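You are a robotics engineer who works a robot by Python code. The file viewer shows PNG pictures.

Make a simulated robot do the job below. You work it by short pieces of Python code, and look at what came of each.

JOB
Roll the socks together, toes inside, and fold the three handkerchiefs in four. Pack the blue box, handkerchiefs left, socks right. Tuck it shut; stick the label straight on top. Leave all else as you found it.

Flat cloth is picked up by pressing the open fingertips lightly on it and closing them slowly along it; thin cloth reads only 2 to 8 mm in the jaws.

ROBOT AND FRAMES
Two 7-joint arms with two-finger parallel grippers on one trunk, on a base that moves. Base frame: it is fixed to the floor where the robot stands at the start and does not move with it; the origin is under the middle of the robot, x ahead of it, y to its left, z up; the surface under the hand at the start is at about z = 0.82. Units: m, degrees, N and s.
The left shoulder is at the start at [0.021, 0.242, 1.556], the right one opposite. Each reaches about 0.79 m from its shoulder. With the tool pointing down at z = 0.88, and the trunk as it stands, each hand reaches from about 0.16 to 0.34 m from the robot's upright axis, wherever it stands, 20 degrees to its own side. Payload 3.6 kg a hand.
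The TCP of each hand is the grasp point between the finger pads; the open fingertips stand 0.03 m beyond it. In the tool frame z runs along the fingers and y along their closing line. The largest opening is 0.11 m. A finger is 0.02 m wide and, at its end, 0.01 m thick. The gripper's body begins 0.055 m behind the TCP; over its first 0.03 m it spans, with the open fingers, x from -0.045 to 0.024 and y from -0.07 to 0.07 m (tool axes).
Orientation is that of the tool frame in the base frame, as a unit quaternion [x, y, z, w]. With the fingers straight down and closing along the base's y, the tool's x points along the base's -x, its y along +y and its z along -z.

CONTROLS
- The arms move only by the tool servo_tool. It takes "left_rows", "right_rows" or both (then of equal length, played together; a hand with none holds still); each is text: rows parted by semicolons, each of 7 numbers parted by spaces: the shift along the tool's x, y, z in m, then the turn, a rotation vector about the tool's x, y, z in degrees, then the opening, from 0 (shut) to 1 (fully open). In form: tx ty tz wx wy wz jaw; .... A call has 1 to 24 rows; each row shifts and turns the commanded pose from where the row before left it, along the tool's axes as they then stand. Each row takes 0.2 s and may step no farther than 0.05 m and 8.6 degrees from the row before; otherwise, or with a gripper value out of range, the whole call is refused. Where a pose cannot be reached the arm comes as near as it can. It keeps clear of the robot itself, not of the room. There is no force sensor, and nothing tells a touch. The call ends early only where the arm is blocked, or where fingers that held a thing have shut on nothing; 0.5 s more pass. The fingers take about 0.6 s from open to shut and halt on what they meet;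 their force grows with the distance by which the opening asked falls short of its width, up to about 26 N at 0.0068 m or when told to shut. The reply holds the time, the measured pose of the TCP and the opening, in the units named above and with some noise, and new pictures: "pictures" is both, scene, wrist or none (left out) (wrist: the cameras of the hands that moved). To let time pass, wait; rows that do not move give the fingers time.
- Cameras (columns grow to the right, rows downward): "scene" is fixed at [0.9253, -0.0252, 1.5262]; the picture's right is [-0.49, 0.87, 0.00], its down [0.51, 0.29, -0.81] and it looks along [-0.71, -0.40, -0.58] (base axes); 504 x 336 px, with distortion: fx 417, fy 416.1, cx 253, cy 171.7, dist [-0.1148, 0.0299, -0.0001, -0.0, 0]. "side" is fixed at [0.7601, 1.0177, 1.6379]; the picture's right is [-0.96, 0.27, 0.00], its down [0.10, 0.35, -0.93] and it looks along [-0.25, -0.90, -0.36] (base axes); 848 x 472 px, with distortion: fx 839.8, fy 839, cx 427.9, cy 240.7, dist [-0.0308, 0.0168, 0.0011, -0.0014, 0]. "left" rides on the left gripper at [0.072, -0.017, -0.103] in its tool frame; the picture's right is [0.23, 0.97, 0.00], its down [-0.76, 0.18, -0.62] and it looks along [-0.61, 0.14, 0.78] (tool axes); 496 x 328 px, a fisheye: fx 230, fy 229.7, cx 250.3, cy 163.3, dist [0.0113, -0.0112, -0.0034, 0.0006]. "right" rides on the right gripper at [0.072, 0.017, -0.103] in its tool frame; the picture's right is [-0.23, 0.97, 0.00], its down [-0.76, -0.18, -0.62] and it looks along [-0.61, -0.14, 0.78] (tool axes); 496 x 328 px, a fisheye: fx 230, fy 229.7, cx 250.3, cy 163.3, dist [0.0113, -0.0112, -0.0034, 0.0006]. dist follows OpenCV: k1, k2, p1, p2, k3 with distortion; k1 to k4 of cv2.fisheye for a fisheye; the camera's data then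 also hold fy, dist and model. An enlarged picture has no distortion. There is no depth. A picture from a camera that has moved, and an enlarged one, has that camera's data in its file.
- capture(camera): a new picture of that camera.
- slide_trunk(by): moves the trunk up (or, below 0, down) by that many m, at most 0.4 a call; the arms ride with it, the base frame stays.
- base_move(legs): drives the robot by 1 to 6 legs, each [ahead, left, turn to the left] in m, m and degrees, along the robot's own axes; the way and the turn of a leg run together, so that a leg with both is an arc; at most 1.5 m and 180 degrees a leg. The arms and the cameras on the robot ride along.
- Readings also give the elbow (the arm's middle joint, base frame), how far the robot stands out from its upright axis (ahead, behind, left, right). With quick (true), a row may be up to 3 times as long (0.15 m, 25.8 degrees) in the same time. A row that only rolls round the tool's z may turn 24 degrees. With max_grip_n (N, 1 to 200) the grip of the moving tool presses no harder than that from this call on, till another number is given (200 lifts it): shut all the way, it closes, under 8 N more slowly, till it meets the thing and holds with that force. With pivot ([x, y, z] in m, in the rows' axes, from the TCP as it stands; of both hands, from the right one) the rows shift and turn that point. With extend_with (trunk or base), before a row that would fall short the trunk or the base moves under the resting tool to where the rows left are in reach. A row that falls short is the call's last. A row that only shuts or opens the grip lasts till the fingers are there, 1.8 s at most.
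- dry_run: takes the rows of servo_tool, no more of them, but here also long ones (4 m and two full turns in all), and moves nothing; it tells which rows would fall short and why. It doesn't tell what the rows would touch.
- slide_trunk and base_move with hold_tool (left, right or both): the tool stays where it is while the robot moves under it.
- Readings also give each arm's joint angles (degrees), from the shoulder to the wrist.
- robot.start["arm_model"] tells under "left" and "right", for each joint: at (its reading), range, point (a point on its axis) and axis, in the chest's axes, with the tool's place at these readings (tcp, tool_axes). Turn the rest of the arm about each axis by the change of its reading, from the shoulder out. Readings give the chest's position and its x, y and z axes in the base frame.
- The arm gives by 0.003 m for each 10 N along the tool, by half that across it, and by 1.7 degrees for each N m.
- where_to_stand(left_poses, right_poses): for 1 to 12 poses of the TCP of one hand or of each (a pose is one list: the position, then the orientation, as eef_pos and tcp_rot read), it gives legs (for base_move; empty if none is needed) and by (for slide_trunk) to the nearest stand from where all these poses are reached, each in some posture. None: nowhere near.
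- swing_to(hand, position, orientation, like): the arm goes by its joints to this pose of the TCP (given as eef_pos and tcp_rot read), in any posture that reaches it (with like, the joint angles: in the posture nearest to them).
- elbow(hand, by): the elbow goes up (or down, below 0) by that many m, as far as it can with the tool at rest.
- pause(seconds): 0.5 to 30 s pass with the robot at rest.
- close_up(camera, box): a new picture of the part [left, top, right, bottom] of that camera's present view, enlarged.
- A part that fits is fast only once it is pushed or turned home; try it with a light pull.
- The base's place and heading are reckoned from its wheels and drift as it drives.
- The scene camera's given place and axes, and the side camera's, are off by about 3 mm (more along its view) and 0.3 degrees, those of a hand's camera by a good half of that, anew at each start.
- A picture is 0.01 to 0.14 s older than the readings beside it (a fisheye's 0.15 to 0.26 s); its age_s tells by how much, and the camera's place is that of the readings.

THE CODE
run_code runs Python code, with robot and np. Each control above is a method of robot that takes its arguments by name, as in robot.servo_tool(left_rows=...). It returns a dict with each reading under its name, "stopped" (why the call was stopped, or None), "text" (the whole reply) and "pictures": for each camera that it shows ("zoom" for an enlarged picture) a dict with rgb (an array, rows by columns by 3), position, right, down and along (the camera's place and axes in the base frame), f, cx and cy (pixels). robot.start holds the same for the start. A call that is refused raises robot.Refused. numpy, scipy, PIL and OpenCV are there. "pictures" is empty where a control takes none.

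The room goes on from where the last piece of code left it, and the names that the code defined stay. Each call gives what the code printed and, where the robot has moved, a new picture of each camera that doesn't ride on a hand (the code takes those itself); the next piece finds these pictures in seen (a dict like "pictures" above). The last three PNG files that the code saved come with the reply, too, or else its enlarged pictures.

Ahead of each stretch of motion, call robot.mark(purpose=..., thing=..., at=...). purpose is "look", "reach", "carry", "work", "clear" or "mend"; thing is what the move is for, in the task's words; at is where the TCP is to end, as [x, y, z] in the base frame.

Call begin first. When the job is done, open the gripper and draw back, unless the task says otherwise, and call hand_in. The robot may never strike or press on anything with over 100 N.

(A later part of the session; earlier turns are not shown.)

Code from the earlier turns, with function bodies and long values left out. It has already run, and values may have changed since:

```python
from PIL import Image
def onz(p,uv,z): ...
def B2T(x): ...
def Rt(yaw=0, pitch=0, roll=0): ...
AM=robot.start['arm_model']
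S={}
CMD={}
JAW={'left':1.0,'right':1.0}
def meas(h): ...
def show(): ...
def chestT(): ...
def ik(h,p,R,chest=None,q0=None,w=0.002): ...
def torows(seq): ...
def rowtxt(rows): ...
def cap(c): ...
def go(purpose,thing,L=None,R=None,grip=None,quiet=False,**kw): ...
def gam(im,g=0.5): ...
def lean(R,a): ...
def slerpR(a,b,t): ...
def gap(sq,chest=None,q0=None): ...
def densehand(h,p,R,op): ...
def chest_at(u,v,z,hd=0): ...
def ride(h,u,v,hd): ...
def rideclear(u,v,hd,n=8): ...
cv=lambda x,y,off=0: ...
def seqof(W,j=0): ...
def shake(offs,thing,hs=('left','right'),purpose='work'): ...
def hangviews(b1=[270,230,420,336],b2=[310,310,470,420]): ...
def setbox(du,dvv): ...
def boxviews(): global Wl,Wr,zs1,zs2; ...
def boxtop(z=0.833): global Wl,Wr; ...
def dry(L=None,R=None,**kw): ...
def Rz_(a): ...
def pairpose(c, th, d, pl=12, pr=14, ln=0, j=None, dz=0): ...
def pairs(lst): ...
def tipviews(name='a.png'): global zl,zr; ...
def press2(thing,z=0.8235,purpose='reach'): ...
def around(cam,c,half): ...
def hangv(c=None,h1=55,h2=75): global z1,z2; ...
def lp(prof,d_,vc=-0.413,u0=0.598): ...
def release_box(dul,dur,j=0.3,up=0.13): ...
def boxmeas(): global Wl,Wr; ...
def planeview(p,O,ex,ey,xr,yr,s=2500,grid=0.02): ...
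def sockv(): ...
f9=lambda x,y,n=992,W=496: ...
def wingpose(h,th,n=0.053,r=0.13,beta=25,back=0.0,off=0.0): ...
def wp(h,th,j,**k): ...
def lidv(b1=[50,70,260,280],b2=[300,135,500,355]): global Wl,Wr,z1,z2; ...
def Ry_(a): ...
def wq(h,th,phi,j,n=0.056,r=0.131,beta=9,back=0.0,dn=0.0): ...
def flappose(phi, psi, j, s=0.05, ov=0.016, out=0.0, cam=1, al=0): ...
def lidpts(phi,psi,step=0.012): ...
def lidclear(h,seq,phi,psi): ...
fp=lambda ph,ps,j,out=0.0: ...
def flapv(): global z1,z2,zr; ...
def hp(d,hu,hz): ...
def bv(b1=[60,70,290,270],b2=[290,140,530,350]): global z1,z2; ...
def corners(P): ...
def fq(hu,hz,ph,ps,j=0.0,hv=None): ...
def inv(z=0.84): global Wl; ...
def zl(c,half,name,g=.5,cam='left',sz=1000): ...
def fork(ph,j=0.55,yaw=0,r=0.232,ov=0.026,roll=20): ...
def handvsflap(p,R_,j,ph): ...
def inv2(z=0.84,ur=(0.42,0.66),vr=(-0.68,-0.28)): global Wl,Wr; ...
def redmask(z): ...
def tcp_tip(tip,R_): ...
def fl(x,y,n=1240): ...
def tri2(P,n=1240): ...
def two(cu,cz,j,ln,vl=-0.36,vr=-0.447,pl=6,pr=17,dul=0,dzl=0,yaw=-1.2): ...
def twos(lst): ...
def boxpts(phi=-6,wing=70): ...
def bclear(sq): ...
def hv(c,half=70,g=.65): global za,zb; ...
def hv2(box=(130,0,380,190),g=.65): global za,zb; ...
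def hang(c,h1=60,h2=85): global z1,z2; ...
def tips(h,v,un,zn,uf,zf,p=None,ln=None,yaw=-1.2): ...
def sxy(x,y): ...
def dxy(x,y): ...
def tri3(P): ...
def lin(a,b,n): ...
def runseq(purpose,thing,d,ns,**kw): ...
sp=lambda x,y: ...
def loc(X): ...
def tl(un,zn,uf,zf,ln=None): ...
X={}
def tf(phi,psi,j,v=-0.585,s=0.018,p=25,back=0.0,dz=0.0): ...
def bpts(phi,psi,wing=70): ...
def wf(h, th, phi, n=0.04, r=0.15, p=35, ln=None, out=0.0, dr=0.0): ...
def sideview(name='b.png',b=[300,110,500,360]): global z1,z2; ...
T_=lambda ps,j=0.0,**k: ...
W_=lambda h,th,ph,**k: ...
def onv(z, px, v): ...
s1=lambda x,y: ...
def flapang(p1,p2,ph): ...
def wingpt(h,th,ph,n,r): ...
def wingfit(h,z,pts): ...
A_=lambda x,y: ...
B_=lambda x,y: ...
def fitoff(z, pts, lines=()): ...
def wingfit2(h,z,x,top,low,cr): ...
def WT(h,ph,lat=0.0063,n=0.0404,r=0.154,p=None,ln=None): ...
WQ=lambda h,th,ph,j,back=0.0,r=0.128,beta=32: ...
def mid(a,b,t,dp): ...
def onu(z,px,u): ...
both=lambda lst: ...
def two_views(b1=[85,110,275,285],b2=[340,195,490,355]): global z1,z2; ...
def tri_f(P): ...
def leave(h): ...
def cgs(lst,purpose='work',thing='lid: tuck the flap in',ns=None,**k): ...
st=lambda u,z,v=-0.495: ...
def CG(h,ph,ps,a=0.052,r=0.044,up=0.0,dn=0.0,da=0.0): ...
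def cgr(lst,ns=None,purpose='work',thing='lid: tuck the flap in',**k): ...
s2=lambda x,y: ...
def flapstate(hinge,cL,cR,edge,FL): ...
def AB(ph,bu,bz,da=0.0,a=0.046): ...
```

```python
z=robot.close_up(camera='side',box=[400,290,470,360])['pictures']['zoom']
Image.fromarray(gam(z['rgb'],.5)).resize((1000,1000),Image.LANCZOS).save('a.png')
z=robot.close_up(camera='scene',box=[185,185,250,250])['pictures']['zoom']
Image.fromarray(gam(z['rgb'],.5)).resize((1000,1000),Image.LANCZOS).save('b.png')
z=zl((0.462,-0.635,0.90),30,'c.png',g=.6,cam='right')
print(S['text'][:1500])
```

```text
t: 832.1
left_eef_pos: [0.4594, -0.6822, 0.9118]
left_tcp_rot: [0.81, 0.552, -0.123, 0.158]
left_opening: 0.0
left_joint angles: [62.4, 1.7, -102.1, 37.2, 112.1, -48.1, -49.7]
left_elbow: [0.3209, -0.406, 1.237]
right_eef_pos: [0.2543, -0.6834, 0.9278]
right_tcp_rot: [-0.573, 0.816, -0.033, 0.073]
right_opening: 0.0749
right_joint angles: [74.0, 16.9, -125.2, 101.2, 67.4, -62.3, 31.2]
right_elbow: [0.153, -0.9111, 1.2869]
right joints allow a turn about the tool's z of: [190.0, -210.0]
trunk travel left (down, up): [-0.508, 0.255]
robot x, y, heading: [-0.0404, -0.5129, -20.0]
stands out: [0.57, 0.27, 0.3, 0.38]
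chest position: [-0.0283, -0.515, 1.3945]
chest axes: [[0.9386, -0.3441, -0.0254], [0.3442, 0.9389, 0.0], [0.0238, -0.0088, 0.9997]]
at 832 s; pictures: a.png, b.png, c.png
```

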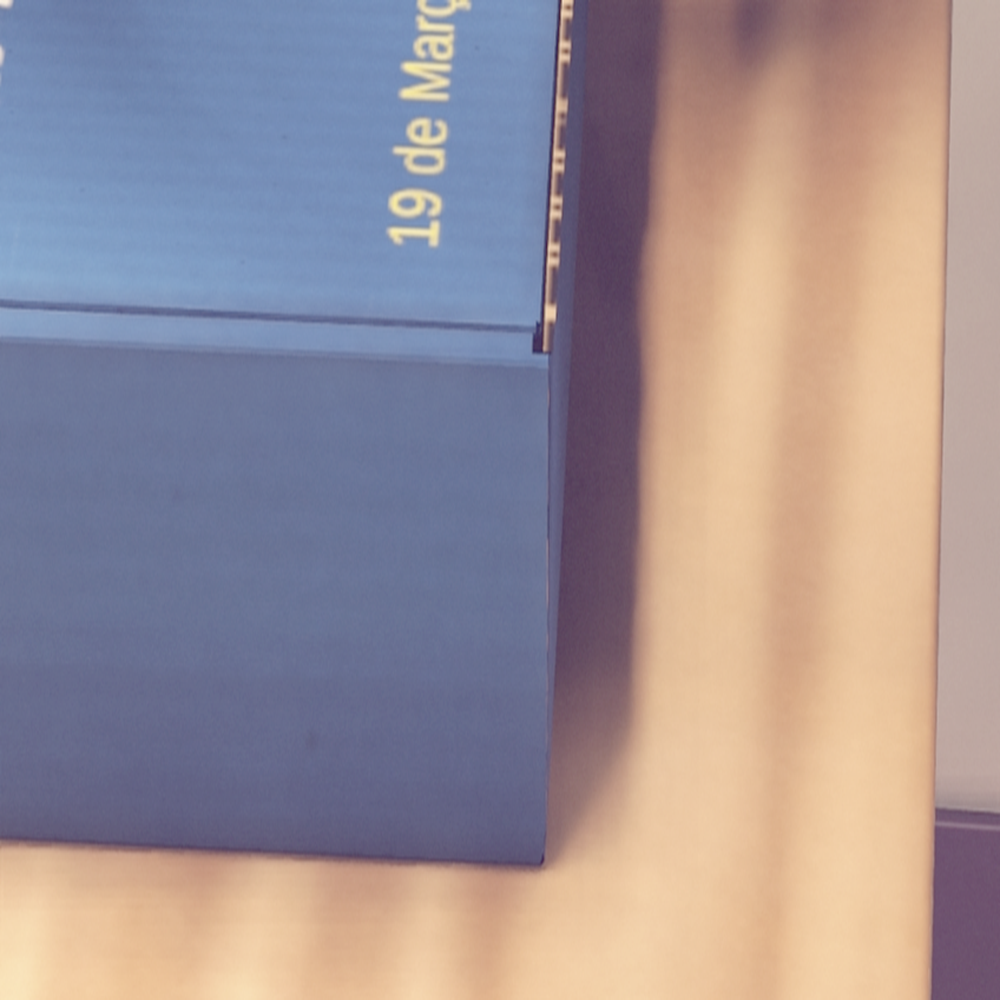

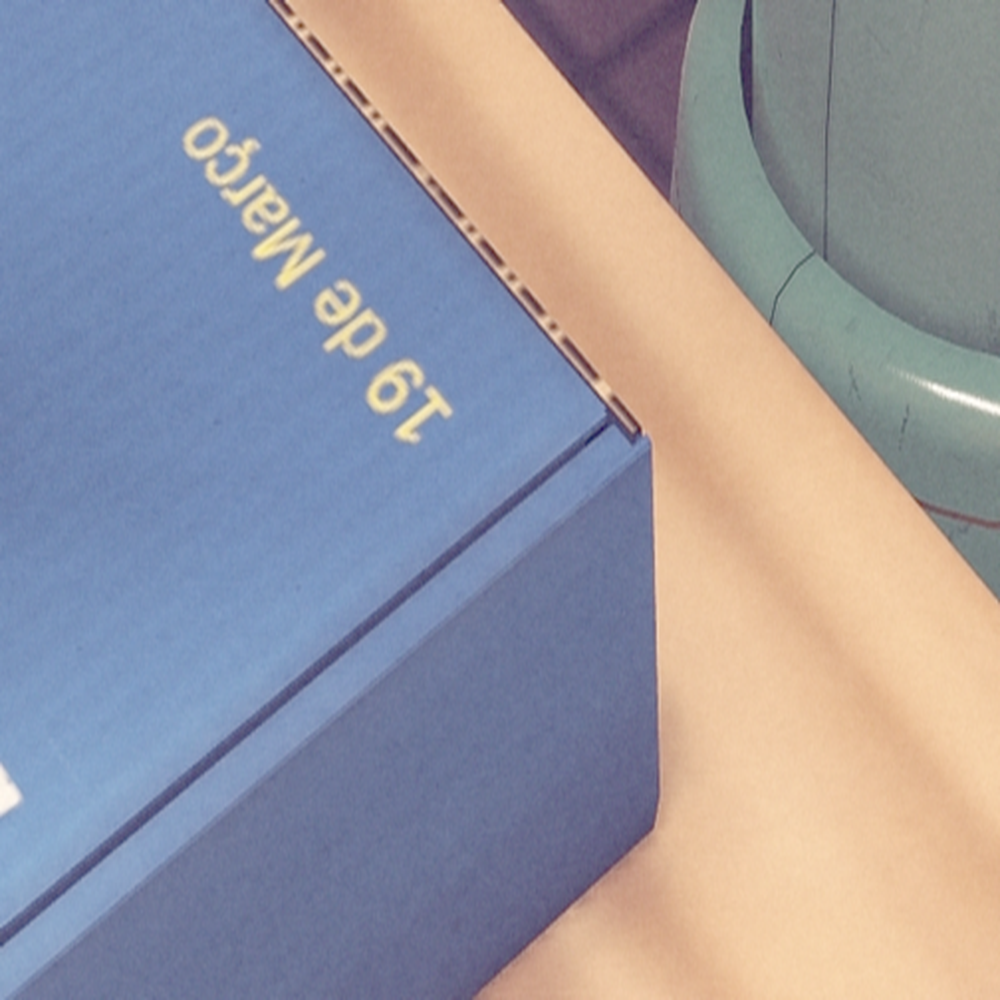

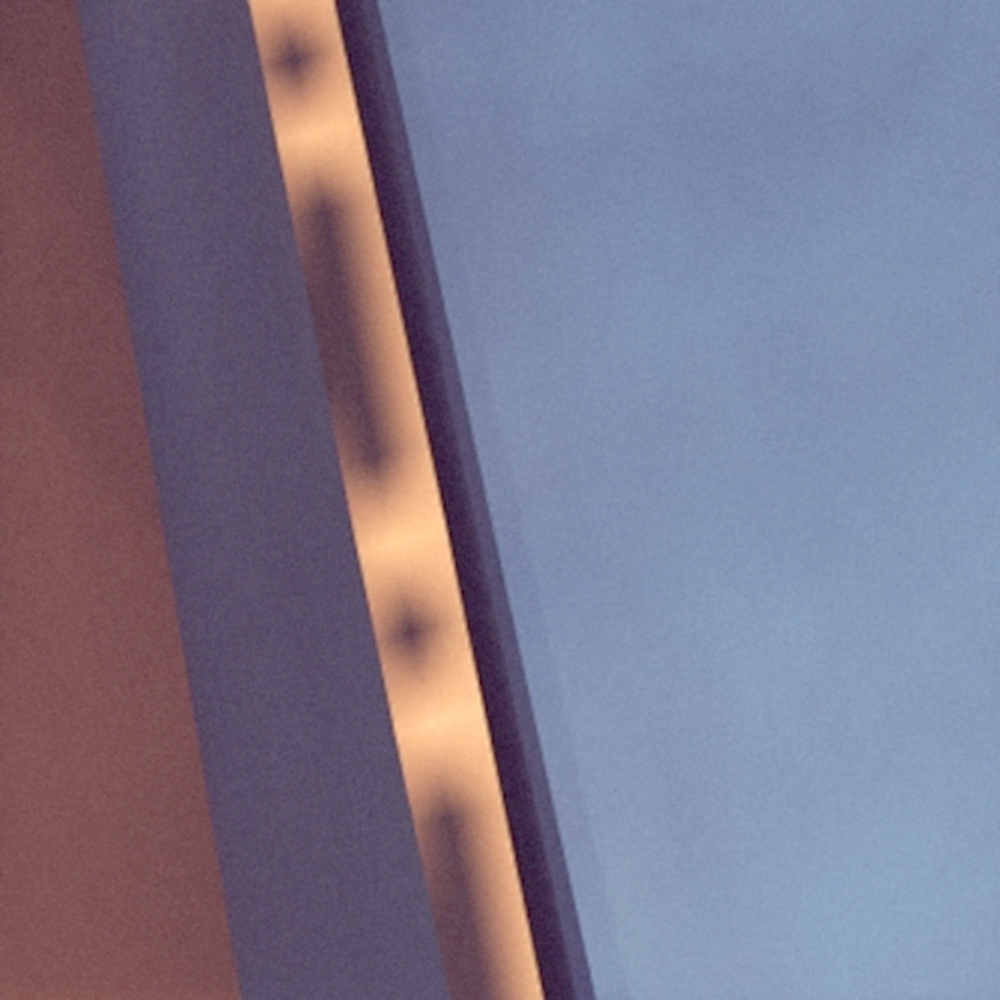

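```python
z1=robot.close_up(camera='scene',box=[315,270,425,336])['pictures']['zoom']
z2=robot.close_up(camera='side',box=[375,385,505,472])['pictures']['zoom']
print(z1['rgb'].shape,z2['rgb'].shape)
Image.fromarray(gam(z1['rgb'],.7)).resize((z1['rgb'].shape[1]*3,z1['rgb'].shape[0]*3),Image.LANCZOS).save('a.png')
Image.fromarray(gam(z2['rgb'],.6)).resize((z2['rgb'].shape[1]*2,z2['rgb'].shape[0]*2),Image.LANCZOS).save('b.png')
```

```text
(332, 504, 3) (475, 848, 3)
at 832 s; pictures: a.png, b.png
```

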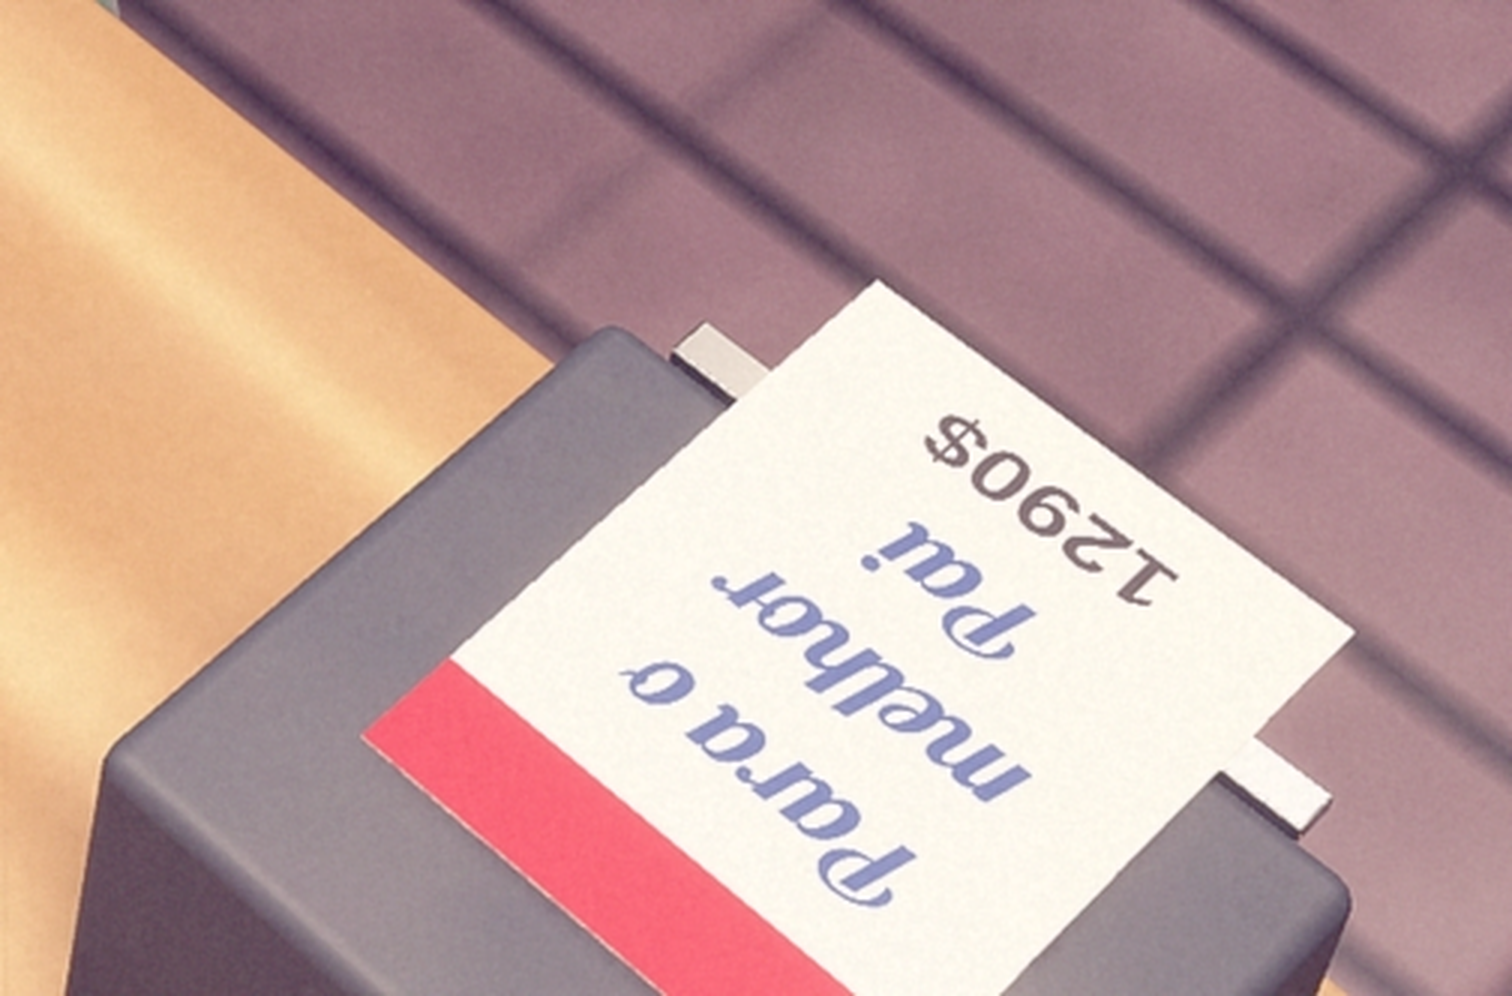

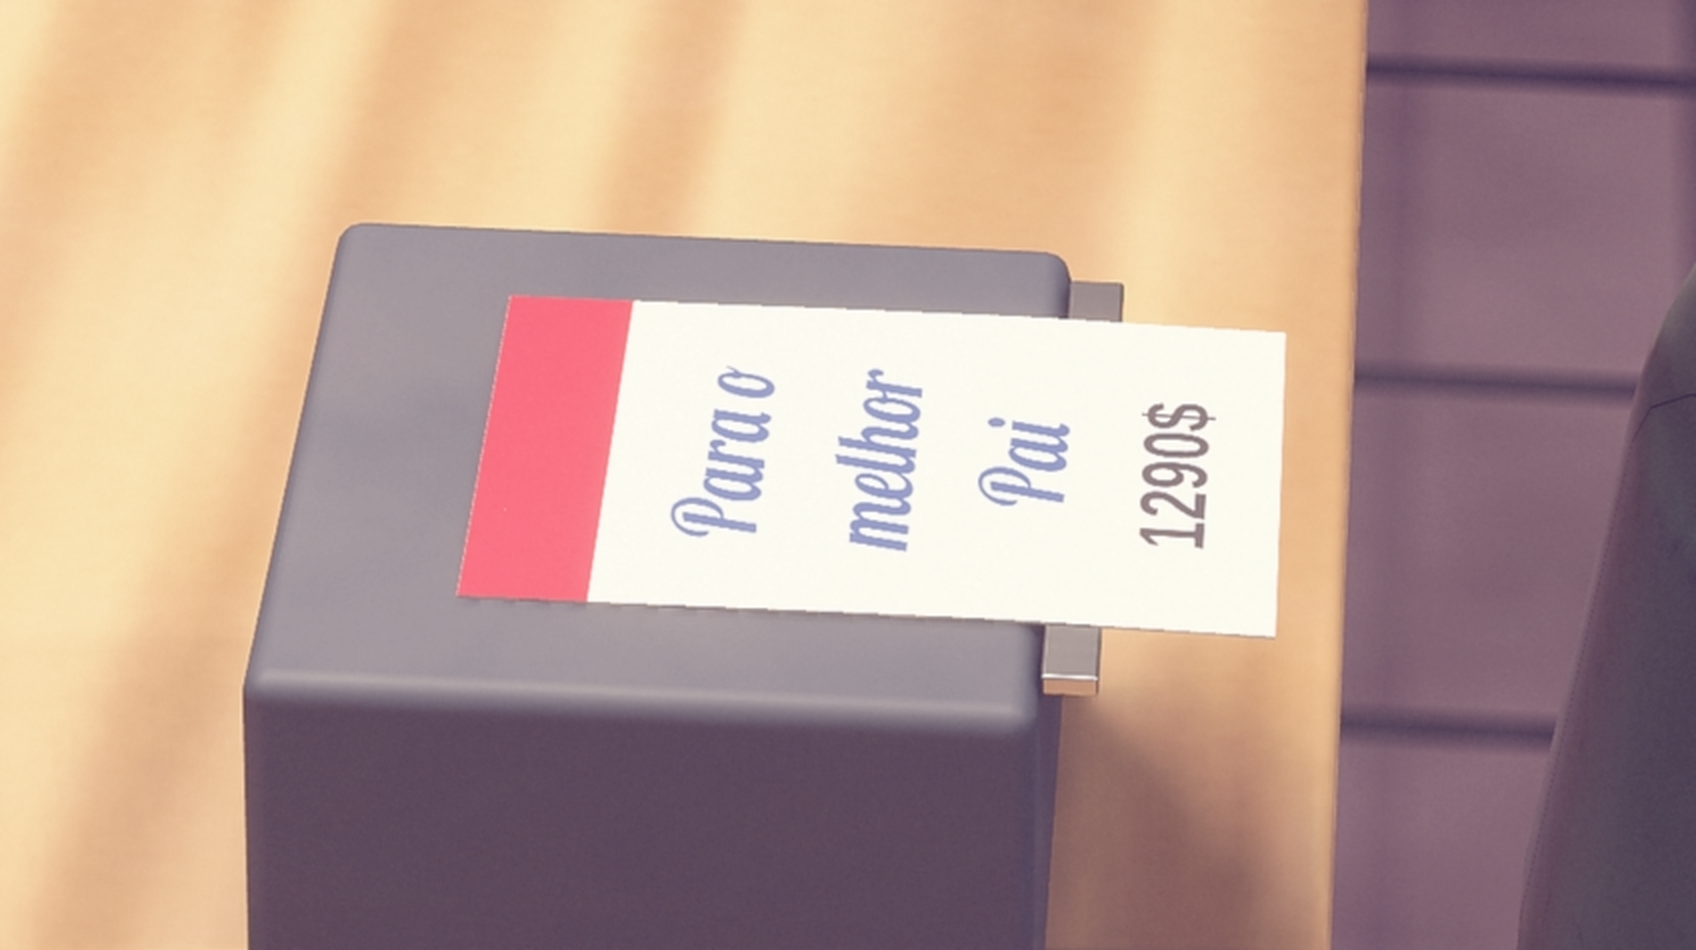

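```python
tri_f(dict(lab_fr=((361,736),(510,295)),lab_nr=((878,280),(1286,333)),lab_nl=((1356,631),(1276,637)),red_r=((451,658),(633,300)),bar_r=((706,322),(1123,284)),bar_l=((1331,798),(1098,676)),bar_rb=((672,353),(1071,282)),bar_lb=((1299,830),(1043,675))))
zl0,zl1=z1,z2
for k,px in dict(fl=(457,596),fr=(510,295),nl=(1276,637),nr=(1286,333)).items():
    print(k,np.round(B2T(onz(z2,(np.array(px)+.5)/2-.5,X['lab_nr'][2])),4))
two_views([85,140,245,290],[335,235,465,360])
```

```text
lab_fr [0.4826 0.0676 0.8958] [0.0004, 0.0004]
lab_nr [0.3684 0.0676 0.895 ] [0.0002, 0.0002]
lab_nl [0.3685 0.1438 0.8951] [0.0001, 0.0001]
red_r [0.4644 0.0679 0.896 ] [0.0004, 0.0004]
bar_r [0.3927 0.056  0.8946] [0.0003, 0.0003]
bar_l [0.393  0.1553 0.8951] [0.0005, 0.0005]
bar_rb [0.4005 0.056  0.8945] [0.0004, 0.0004]
bar_lb [0.4005 0.1552 0.895 ] [0.0004, 0.0004]
fl [0.4826 0.1421 0.895 ]
fr [0.4825 0.0658 0.895 ]
nl [0.3684 0.1434 0.895 ]
nr [0.3683 0.0673 0.895 ]
at 832 s; pictures: a.png, b.png
```

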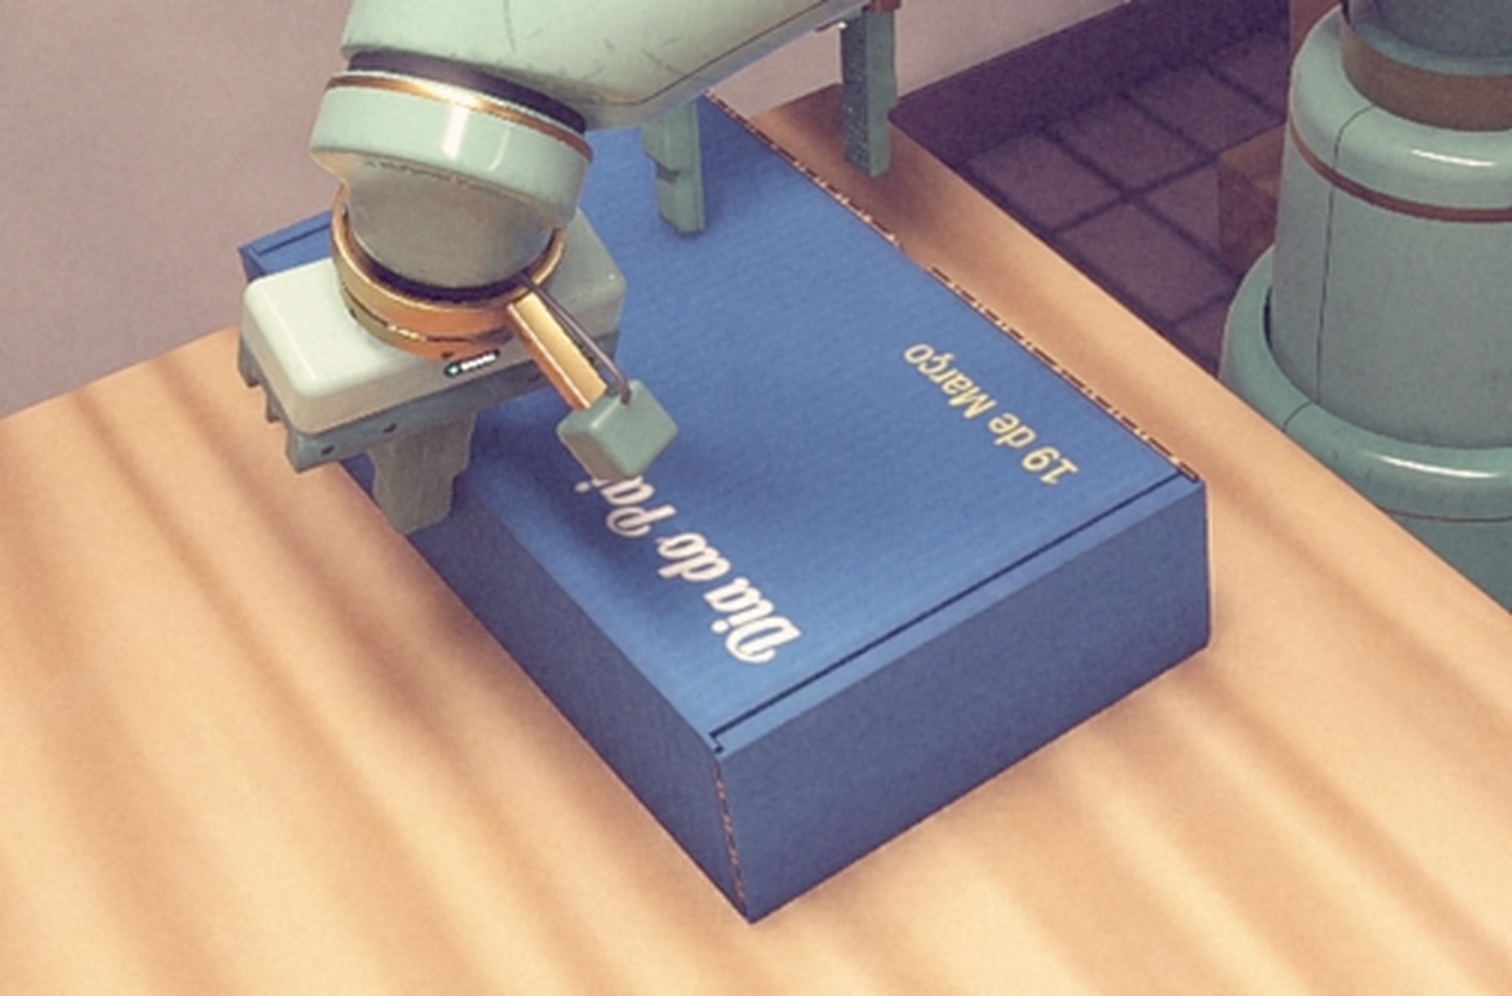

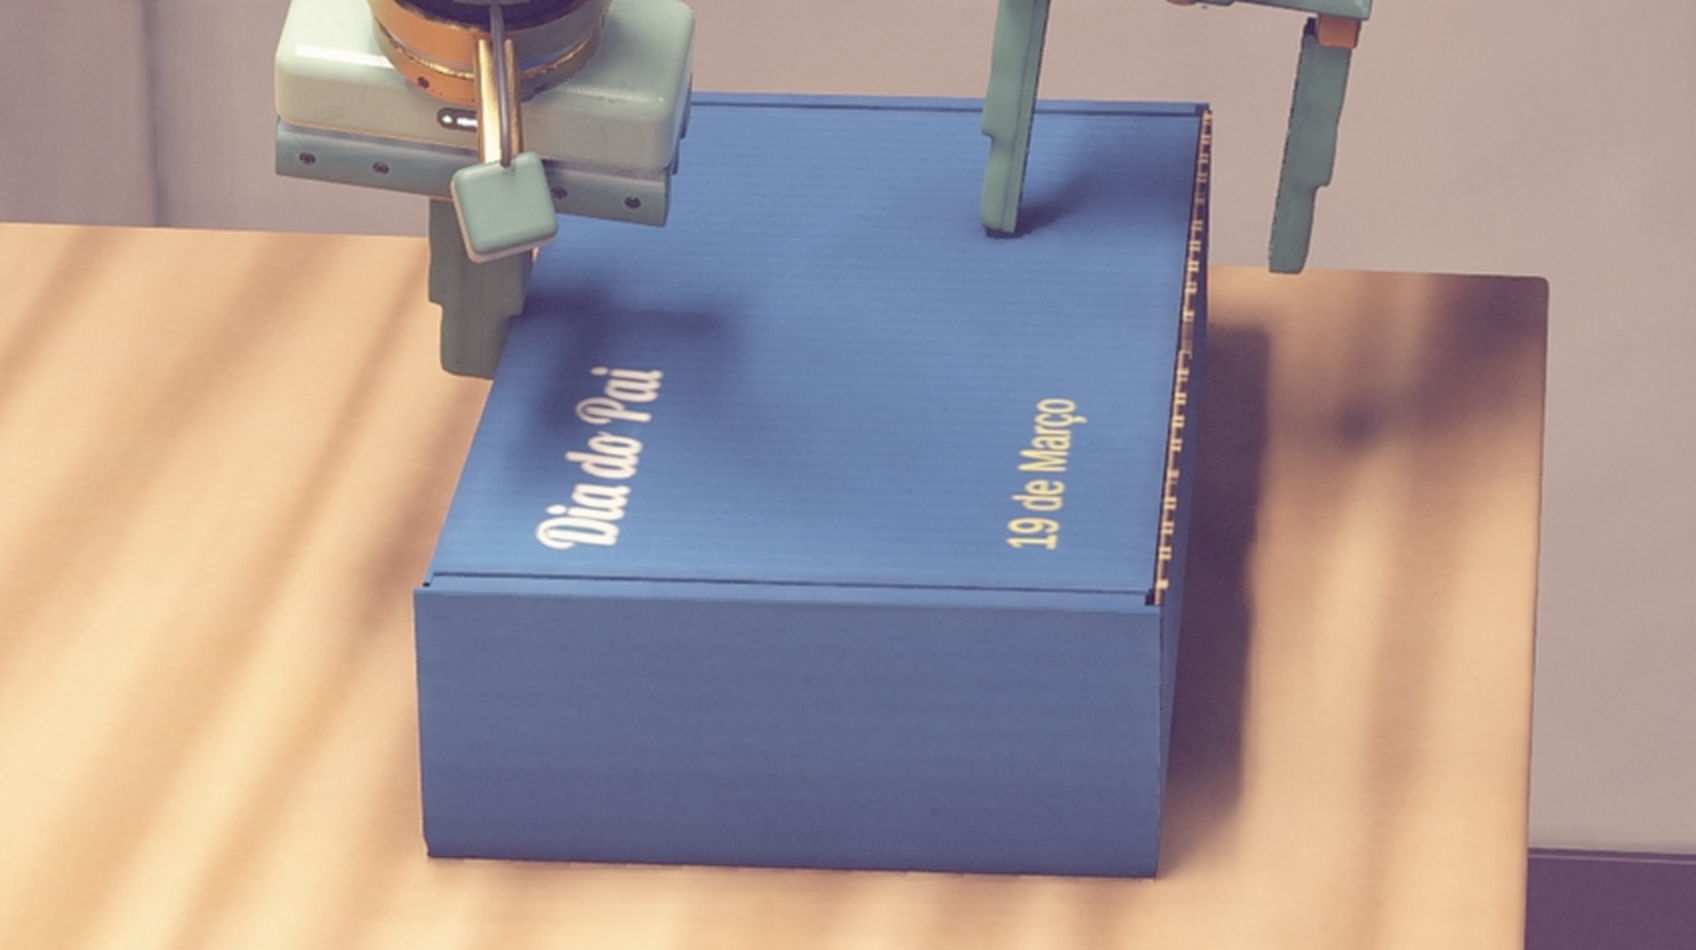

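```python
tri_f(dict(b_bl_bot=((752,921),(428,855)),b_fl_bot=((1208,645),(1158,877)),b_bl_top=((720,757),(415,590)),b_fl_top=((1204,482),(1160,612)),lid_bl=((712,733),(432,573)),lid_fl=((1180,471),(1150,590))))
zt=0.897
for k,px in dict(lid_bl=(432,573),lid_fl=(1150,590),lid_fr=(1200,113),wall_fr=(1209,104),wall_r=(700,93),lidr=(700,104),pai1=(595,368),pai2=(660,369),D1=(538,545),D2=(614,547),m1=(1040,398),m2=(1088,420),n1=(1008,548)).items():
    print(k,np.round(B2T(onz(z2,(np.array(px)+.5)/2-.5,zt)),4))
for k,px in dict(br=(239,247),bl=(720,757),fl=(1204,482),fwall_r=(708,92),fwall_l=(1197,477)).items():
    print(k,np.round(B2T(onz(z1,(np.array(px)+.5)/3-.5,zt)),4))
```

```text
b_bl_bot [ 0.6471 -0.2757  0.8208] [0.0003, 0.0003]
b_fl_bot [ 0.4526 -0.2805  0.8188] [0.001, 0.001]
b_bl_top [ 0.6476 -0.2747  0.8997] [0.0004, 0.0004]
b_fl_top [ 0.4521 -0.28    0.8978] [0.0004, 0.0004]
lid_bl [ 0.6446 -0.2848  0.9   ] [0.0002, 0.0002]
lid_fl [ 0.4555 -0.2892  0.8992] [0.0008, 0.0008]
lid_bl [ 0.6457 -0.2912  0.897 ]
lid_fl [ 0.4554 -0.2952  0.897 ]
lid_fr [ 0.4606 -0.634   0.897 ]
wall_fr [ 0.4582 -0.6418  0.897 ]
wall_r [ 0.6187 -0.6392  0.897 ]
lidr [ 0.6175 -0.6299  0.897 ]
pai1 [ 0.6215 -0.4263  0.897 ]
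pai2 [ 0.603  -0.4269  0.897 ]
D1 [ 0.6202 -0.3103  0.897 ]
D2 [ 0.5998 -0.3106  0.897 ]
m1 [ 0.4938 -0.4151  0.897 ]
m2 [ 0.4793 -0.4013  0.897 ]
n1 [ 0.4948 -0.3178  0.897 ]
br [ 0.6551 -0.6364  0.897 ]
bl [ 0.6469 -0.2768  0.897 ]
fl [ 0.452  -0.2803  0.897 ]
fwall_r [ 0.4585 -0.6152  0.897 ]
fwall_l [ 0.4522 -0.284   0.897 ]
at 832 s; pictures: none, as the robot has not moved
```

```python
ps=cap('scene');pd=cap('side')
for px in [(332,252),(452,160),(322,246)]: print('pallet',np.round(B2T(onz(ps,px,0.0)),3),np.round(B2T(onz(ps,px,0.12)),3))
print(AM['left']['range'],AM['left']['point'][:2],chestT()[0])
def LH(tip,a,yaw=0,jaw=0.0):
    R_=Rz_(yaw)@lean(Rt(-90),a);return tcp_tip(tip,R_),R_,jaw
q_now=np.array(S['left_joint angles'])
def chain(h,poses,chest,q0,n=6):
    q=np.array(q0,float);out=[]
    for (pa,Ra),(pb,Rb_) in zip(poses[:-1],poses[1:]):
        emax=0
        for t in np.linspace(0,1,n+1)[1:]:
            q,e,el=ik(h,pa+t*(pb-pa),slerpR(Ra,Rb_,t),chest,q);emax=max(emax,e)
        out.append((np.round(q).astype(int).tolist(),round(emax,4),np.round(el,2).tolist()))
    return out
for bu in (0.08,0.04,0.0,-0.04):
  for bv in (-0.15,-0.25):
    for cz in (1.395,1.30):
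        ch=chest_at(bu,bv,cz)
        p0,R0=meas('left');p0=p0+np.array([bu-0.1375,bv+0.4958,cz-1.3945+0.06])
        o=chain('left',[(p0,R0),LH((0.36,0.09,0.93),78)[:2],LH((0.39,0.09,0.90),80)[:2],LH((0.42,0.09,0.98),50)[:2]],ch,q_now,10)
        print(bu,bv,cz,o[1],o[2][1])
```

```text
pallet [-0.355 -0.547  0.   ] [-0.258 -0.481  0.12 ]
pallet [-1.607 -0.561  0.   ] [-1.411 -0.494  0.12 ]
pallet [-0.349 -0.608  0.   ] [-0.252 -0.537  0.12 ]
[[-66.0, 170.0], [-23.0, 147.0], [-147.0, 147.0], [2.0, 144.0], [-164.0, 164.0], [-164.0, 164.0], [-172.0, 172.0]] [[0.0196, 0.174, 0.0002], [0.0196, 0.242, 0.0002]] [ 0.1495 -0.4936  1.3945]
0.08 -0.15 1.395 ([25, 41, -114, 92, -29, -111, 80], np.float64(0.0001), [0.2, 0.28, 1.16]) 0.0
0.08 -0.15 1.3 ([36, 50, -121, 116, -22, -120, 74], np.float64(0.0001), [0.23, 0.32, 1.11]) 0.0354
0.08 -0.25 1.395 ([22, 53, -109, 89, -41, -101, 87], np.float64(0.0001), [0.18, 0.23, 1.19]) 0.0001
0.08 -0.25 1.3 ([35, 66, -119, 113, -38, -104, 79], np.float64(0.0001), [0.18, 0.27, 1.17]) 0.0085
0.04 -0.15 1.395 ([29, 40, -112, 90, -29, -105, 78], np.float64(0.0001), [0.18, 0.27, 1.16]) 0.0
0.04 -0.15 1.3 ([41, 49, -120, 114, -21, -113, 71], np.float64(0.0001), [0.2, 0.31, 1.12]) 0.0
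0.04 -0.25 1.395 ([25, 52, -107, 87, -42, -94, 85], np.float64(0.0001), [0.15, 0.22, 1.2]) 0.0001
0.04 -0.25 1.3 ([39, 65, -117, 111, -37, -97, 76], np.float64(0.0001), [0.16, 0.27, 1.17]) 0.0001
0.0 -0.15 1.395 ([32, 39, -111, 86, -30, -98, 76], np.float64(0.0001), [0.16, 0.27, 1.17]) 0.0
0.0 -0.15 1.3 ([45, 49, -118, 111, -20, -106, 69], np.float64(0.0001), [0.18, 0.31, 1.13]) 0.0
0.0 -0.25 1.395 ([28, 50, -105, 83, -43, -88, 83], np.float64(0.0001), [0.13, 0.22, 1.19]) 0.0001
0.0 -0.25 1.3 ([42, 63, -114, 108, -36, -91, 73], np.float64(0.0001), [0.13, 0.26, 1.17]) 0.0001
-0.04 -0.15 1.395 ([35, 37, -109, 82, -30, -92, 74], np.float64(0.0002), [0.13, 0.26, 1.17]) 0.0
-0.04 -0.15 1.3 ([48, 47, -116, 107, -20, -99, 67], np.float64(0.0001), [0.15, 0.3, 1.13]) 0.0
-0.04 -0.25 1.395 ([31, 48, -103, 79, -44, -81, 81], np.float64(0.0002), [0.1, 0.21, 1.19]) 0.0001
-0.04 -0.25 1.3 ([44, 61, -111, 104, -35, -84, 71], np.float64(0.0001), [0.1, 0.25, 1.17]) 0.0001
at 832 s; pictures: none, as the robot has not moved
```

```python
B0=np.array([0.1375,-0.4958,0])
def rel(w,b): return (w[0]+B0-np.array([b[0],b[1],0]),w[1],w[2])
def RH(tip,pit=10,yaw=0,jaw=0.25):
    R_=Rt(yaw,pit);return tcp_tip(tip,R_),R_,jaw
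def longdry(h,ws):
    s=[(CMD[h][0],CMD[h][1],JAW[h])]+ws
    r=robot.dry_run(**{h+'_rows':rowtxt(torows(s))});return r['text']
b1=(0.05,-0.27)
Lup=[st(0.678,0.93),st(0.66,0.99)]
Lpre=[LH((0.55,-0.28,1.0),40),rel(LH((0.31,0.09,0.925),80,jaw=0.25),b1)]
Lg=[rel(LH((0.39,0.09,0.90),85),b1),rel(LH((0.415,0.09,0.98),50),b1)]
print(longdry('left',Lup+Lpre+Lg))
for b2 in [(0.05,-0.43),(0.05,-0.48),(0.03,-0.45),(0.07,-0.5)]:
    Ll=[rel(LH((0.512,-0.49,0.98),60),b2),rel(LH((0.512,-0.49,0.92),75),b2),rel(LH((0.512,-0.49,0.918),85),b2),rel(LH((0.48,-0.49,0.918),85),b2)]
    print(b2,longdry('left',Lup+Lpre+Lg+Ll)[:600])
```

```text
every row is in reach
(0.05, -0.43) left hand would fall short: row 7, 8, 9, 10 (row 7: the arm would meet the other arm; short by 0.054 m and 1.0 degrees; no clear posture reaches the last pose from here; it does with the base 0.0 m ahead and -0.1 to the left; it does with the tool turned by [-1.0, 0.0, -15.0] degrees about the base axes; with extend_with the robot looks for a place from which the rows are in reach)
(0.05, -0.48) left hand would fall short: row 7, 8, 9, 10 (row 7: the arm would meet the other arm; short by 0.006 m and 0.0 degrees; another posture of the arm reaches the last pose; with extend_with the robot looks for a place from which the rows are in reach)
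(0.03, -0.45) left hand would fall short: row 7, 8, 9, 10 (row 7: the arm would meet the other arm; short by 0.042 m and 1.0 degrees; no clear posture reaches the last pose from here; it does with the base 0.1 m ahead and 0.0 to the left; it does with the tool turned by [-1.0, 0.0, -15.0] degrees about the base axes; with extend_with the robot looks for a place from which the rows are in reach)
(0.07, -0.5) every row is in reach
at 832 s; pictures: scene, side
```

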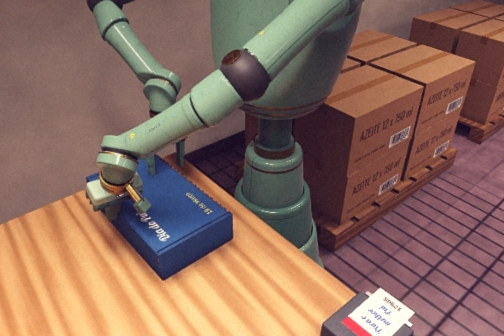

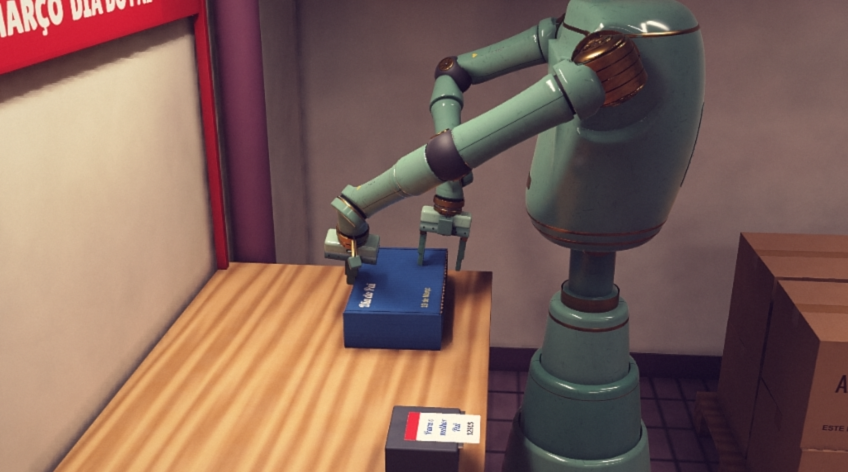

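```python
def longdry2(Lw,Rw):
    kw={}
    for h,ws in(('left',Lw),('right',Rw)):
        kw[h+'_rows']=rowtxt(torows([(CMD[h][0],CMD[h][1],JAW[h])]+ws))
    return robot.dry_run(**kw)['text']
b2=(0.07,-0.49)
pr,Rr=CMD['right']
Rw0=[(pr+[0,0,0.03],Rr,JAW['right']),(pr+[0.01,-0.02,0.07],Rr,0.5),RH((0.54,-0.63,0.99),8,45,0.3),RH((0.57,-0.66,1.0),10,0,0.25)]
Ll=[rel(LH((0.512,-0.49,0.98),60),b2),rel(LH((0.512,-0.49,0.92),75),b2),rel(LH((0.512,-0.49,0.918),85),b2),rel(LH((0.48,-0.49,0.918),85),b2)]
Rl=[rel(RH((0.58,-0.58,0.99)),b2),rel(RH((0.59,-0.49,0.94)),b2),rel(RH((0.59,-0.49,0.903)),b2),rel(RH((0.59,-0.49,0.903)),b2)]
print(longdry2(Lup+Lpre+Lg+Ll,Rw0+[Rw0[-1]]*2+Rl))
Lw=Lup+Lpre
sq=dry(L=Lw,R=Rw0,lock=True);print(len(sq['left']));gap(sq)
for i in range(len(sq['left'])):
    o=[]
    for h in sq:
        p,R_,j=sq[h][i];H=densehand(h,p,R_,j*0.11)
        lo=np.array([0.455,-0.665,0.82]);hi=np.array([0.657,-0.295,0.905]);d=np.linalg.norm(np.maximum(0,np.maximum(lo-H,H-hi)),axis=1).min()
        o+=[np.round(p,3),round(d,3),round(H[:,2].min(),3)]
    print(i,*o)
```

```text
every row is in reach
every row is in reach
17
gaps arm-arm, arm-hand, hand-hand [0.118 0.105 0.08 ] [5 4 3]
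0 [ 0.666 -0.484  0.912] 0.0 0.881 [ 0.473 -0.556  0.927] 0.0 0.892
1 [ 0.672 -0.484  0.931] 0.007 0.9 [ 0.473 -0.556  0.939] 0.012 0.904
2 [ 0.674 -0.484  0.971] 0.037 0.94 [ 0.474 -0.557  0.965] 0.035 0.93
3 [ 0.661 -0.484  1.014] 0.078 0.983 [ 0.481 -0.572  0.993] 0.055 0.959
4 [ 0.646 -0.478  1.019] 0.083 0.988 [ 0.489 -0.584  1.002] 0.063 0.968
5 [ 0.628 -0.454  1.021] 0.084 0.989 [ 0.498 -0.594  1.007] 0.07 0.975
6 [ 0.608 -0.417  1.022] 0.085 0.99 [ 0.508 -0.605  1.011] 0.075 0.98
7 [ 0.586 -0.374  1.022] 0.086 0.991 [ 0.517 -0.614  1.014] 0.078 0.983
8 [ 0.564 -0.33   1.023] 0.088 0.993 [ 0.527 -0.623  1.017] 0.082 0.987
9 [ 0.54  -0.292  1.023] 0.089 0.994 [ 0.534 -0.63   1.019] 0.084 0.989
10 [ 0.517 -0.264  1.022] 0.091 0.993 [ 0.541 -0.636  1.021] 0.087 0.992
11 [ 0.492 -0.237  1.014] 0.093 0.985 [ 0.546 -0.642  1.023] 0.089 0.994
12 [ 0.466 -0.212  1.002] 0.099 0.972 [ 0.551 -0.647  1.025] 0.091 0.996
13 [ 0.44  -0.188  0.984] 0.109 0.946 [ 0.556 -0.652  1.027] 0.093 0.998
14 [ 0.412 -0.166  0.964] 0.125 0.917 [ 0.56  -0.656  1.028] 0.094 0.999
15 [ 0.383 -0.145  0.942] 0.149 0.886 [ 0.563 -0.659  1.029] 0.095 1.0
16 [ 0.368 -0.136  0.93 ] 0.162 0.871 [ 0.565 -0.66   1.03 ] 0.095 1.0
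at 832 s; pictures: scene, side
```

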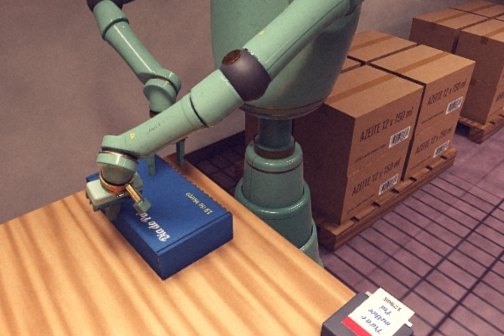

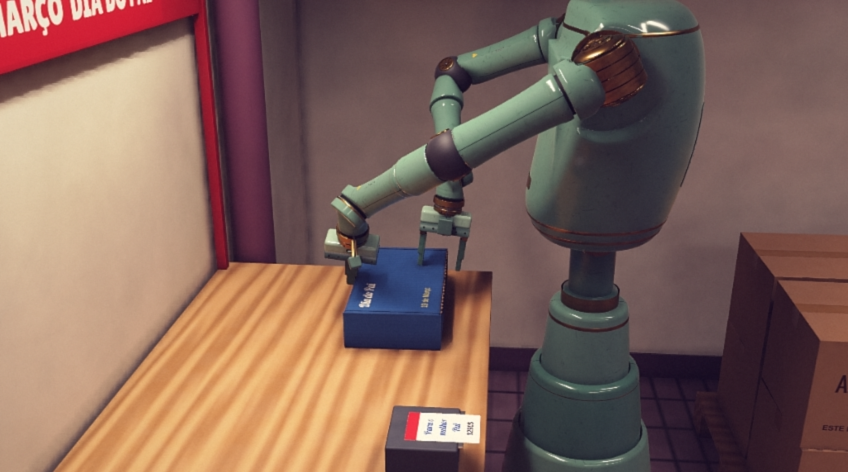

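```python
go('clear','blue box: let go of the shut lid',L=[st(0.677,0.93),st(0.665,0.975)],R=Rw0[:2],lock=True)
sideview('b.png')
z=robot.close_up(camera='side',box=[400,290,470,360])['pictures']['zoom']
Image.fromarray(gam(z['rgb'],.5)).resize((1000,1000),Image.LANCZOS).save('a.png')
```

```text
t 833.3 stopped None base [ 0.1375 -0.4958] 0.0 chest z 1.3945
  left [ 0.6619 -0.4833  1.0027] [-73.4  23.   18.1] open 0.0 err mm [0.3 0.5 0.1] 0.1 q [76.3, 11.7, -108.3, 63.2, 109.2, -50.1, -29.6] elb [ 0.47 -0.22  1.3 ]
  right [ 0.4822 -0.576   0.9969] [ 32.7   9.3 -57.6] open 0.055 err mm [-1.1 -0.4  0.4] 0.2 q [83.9, 23.2, -123.7, 112.3, 74.9, -66.1, 30.5] elb [ 0.46 -0.84  1.34]
at 833 s; pictures: scene, side, b.png, a.png
```

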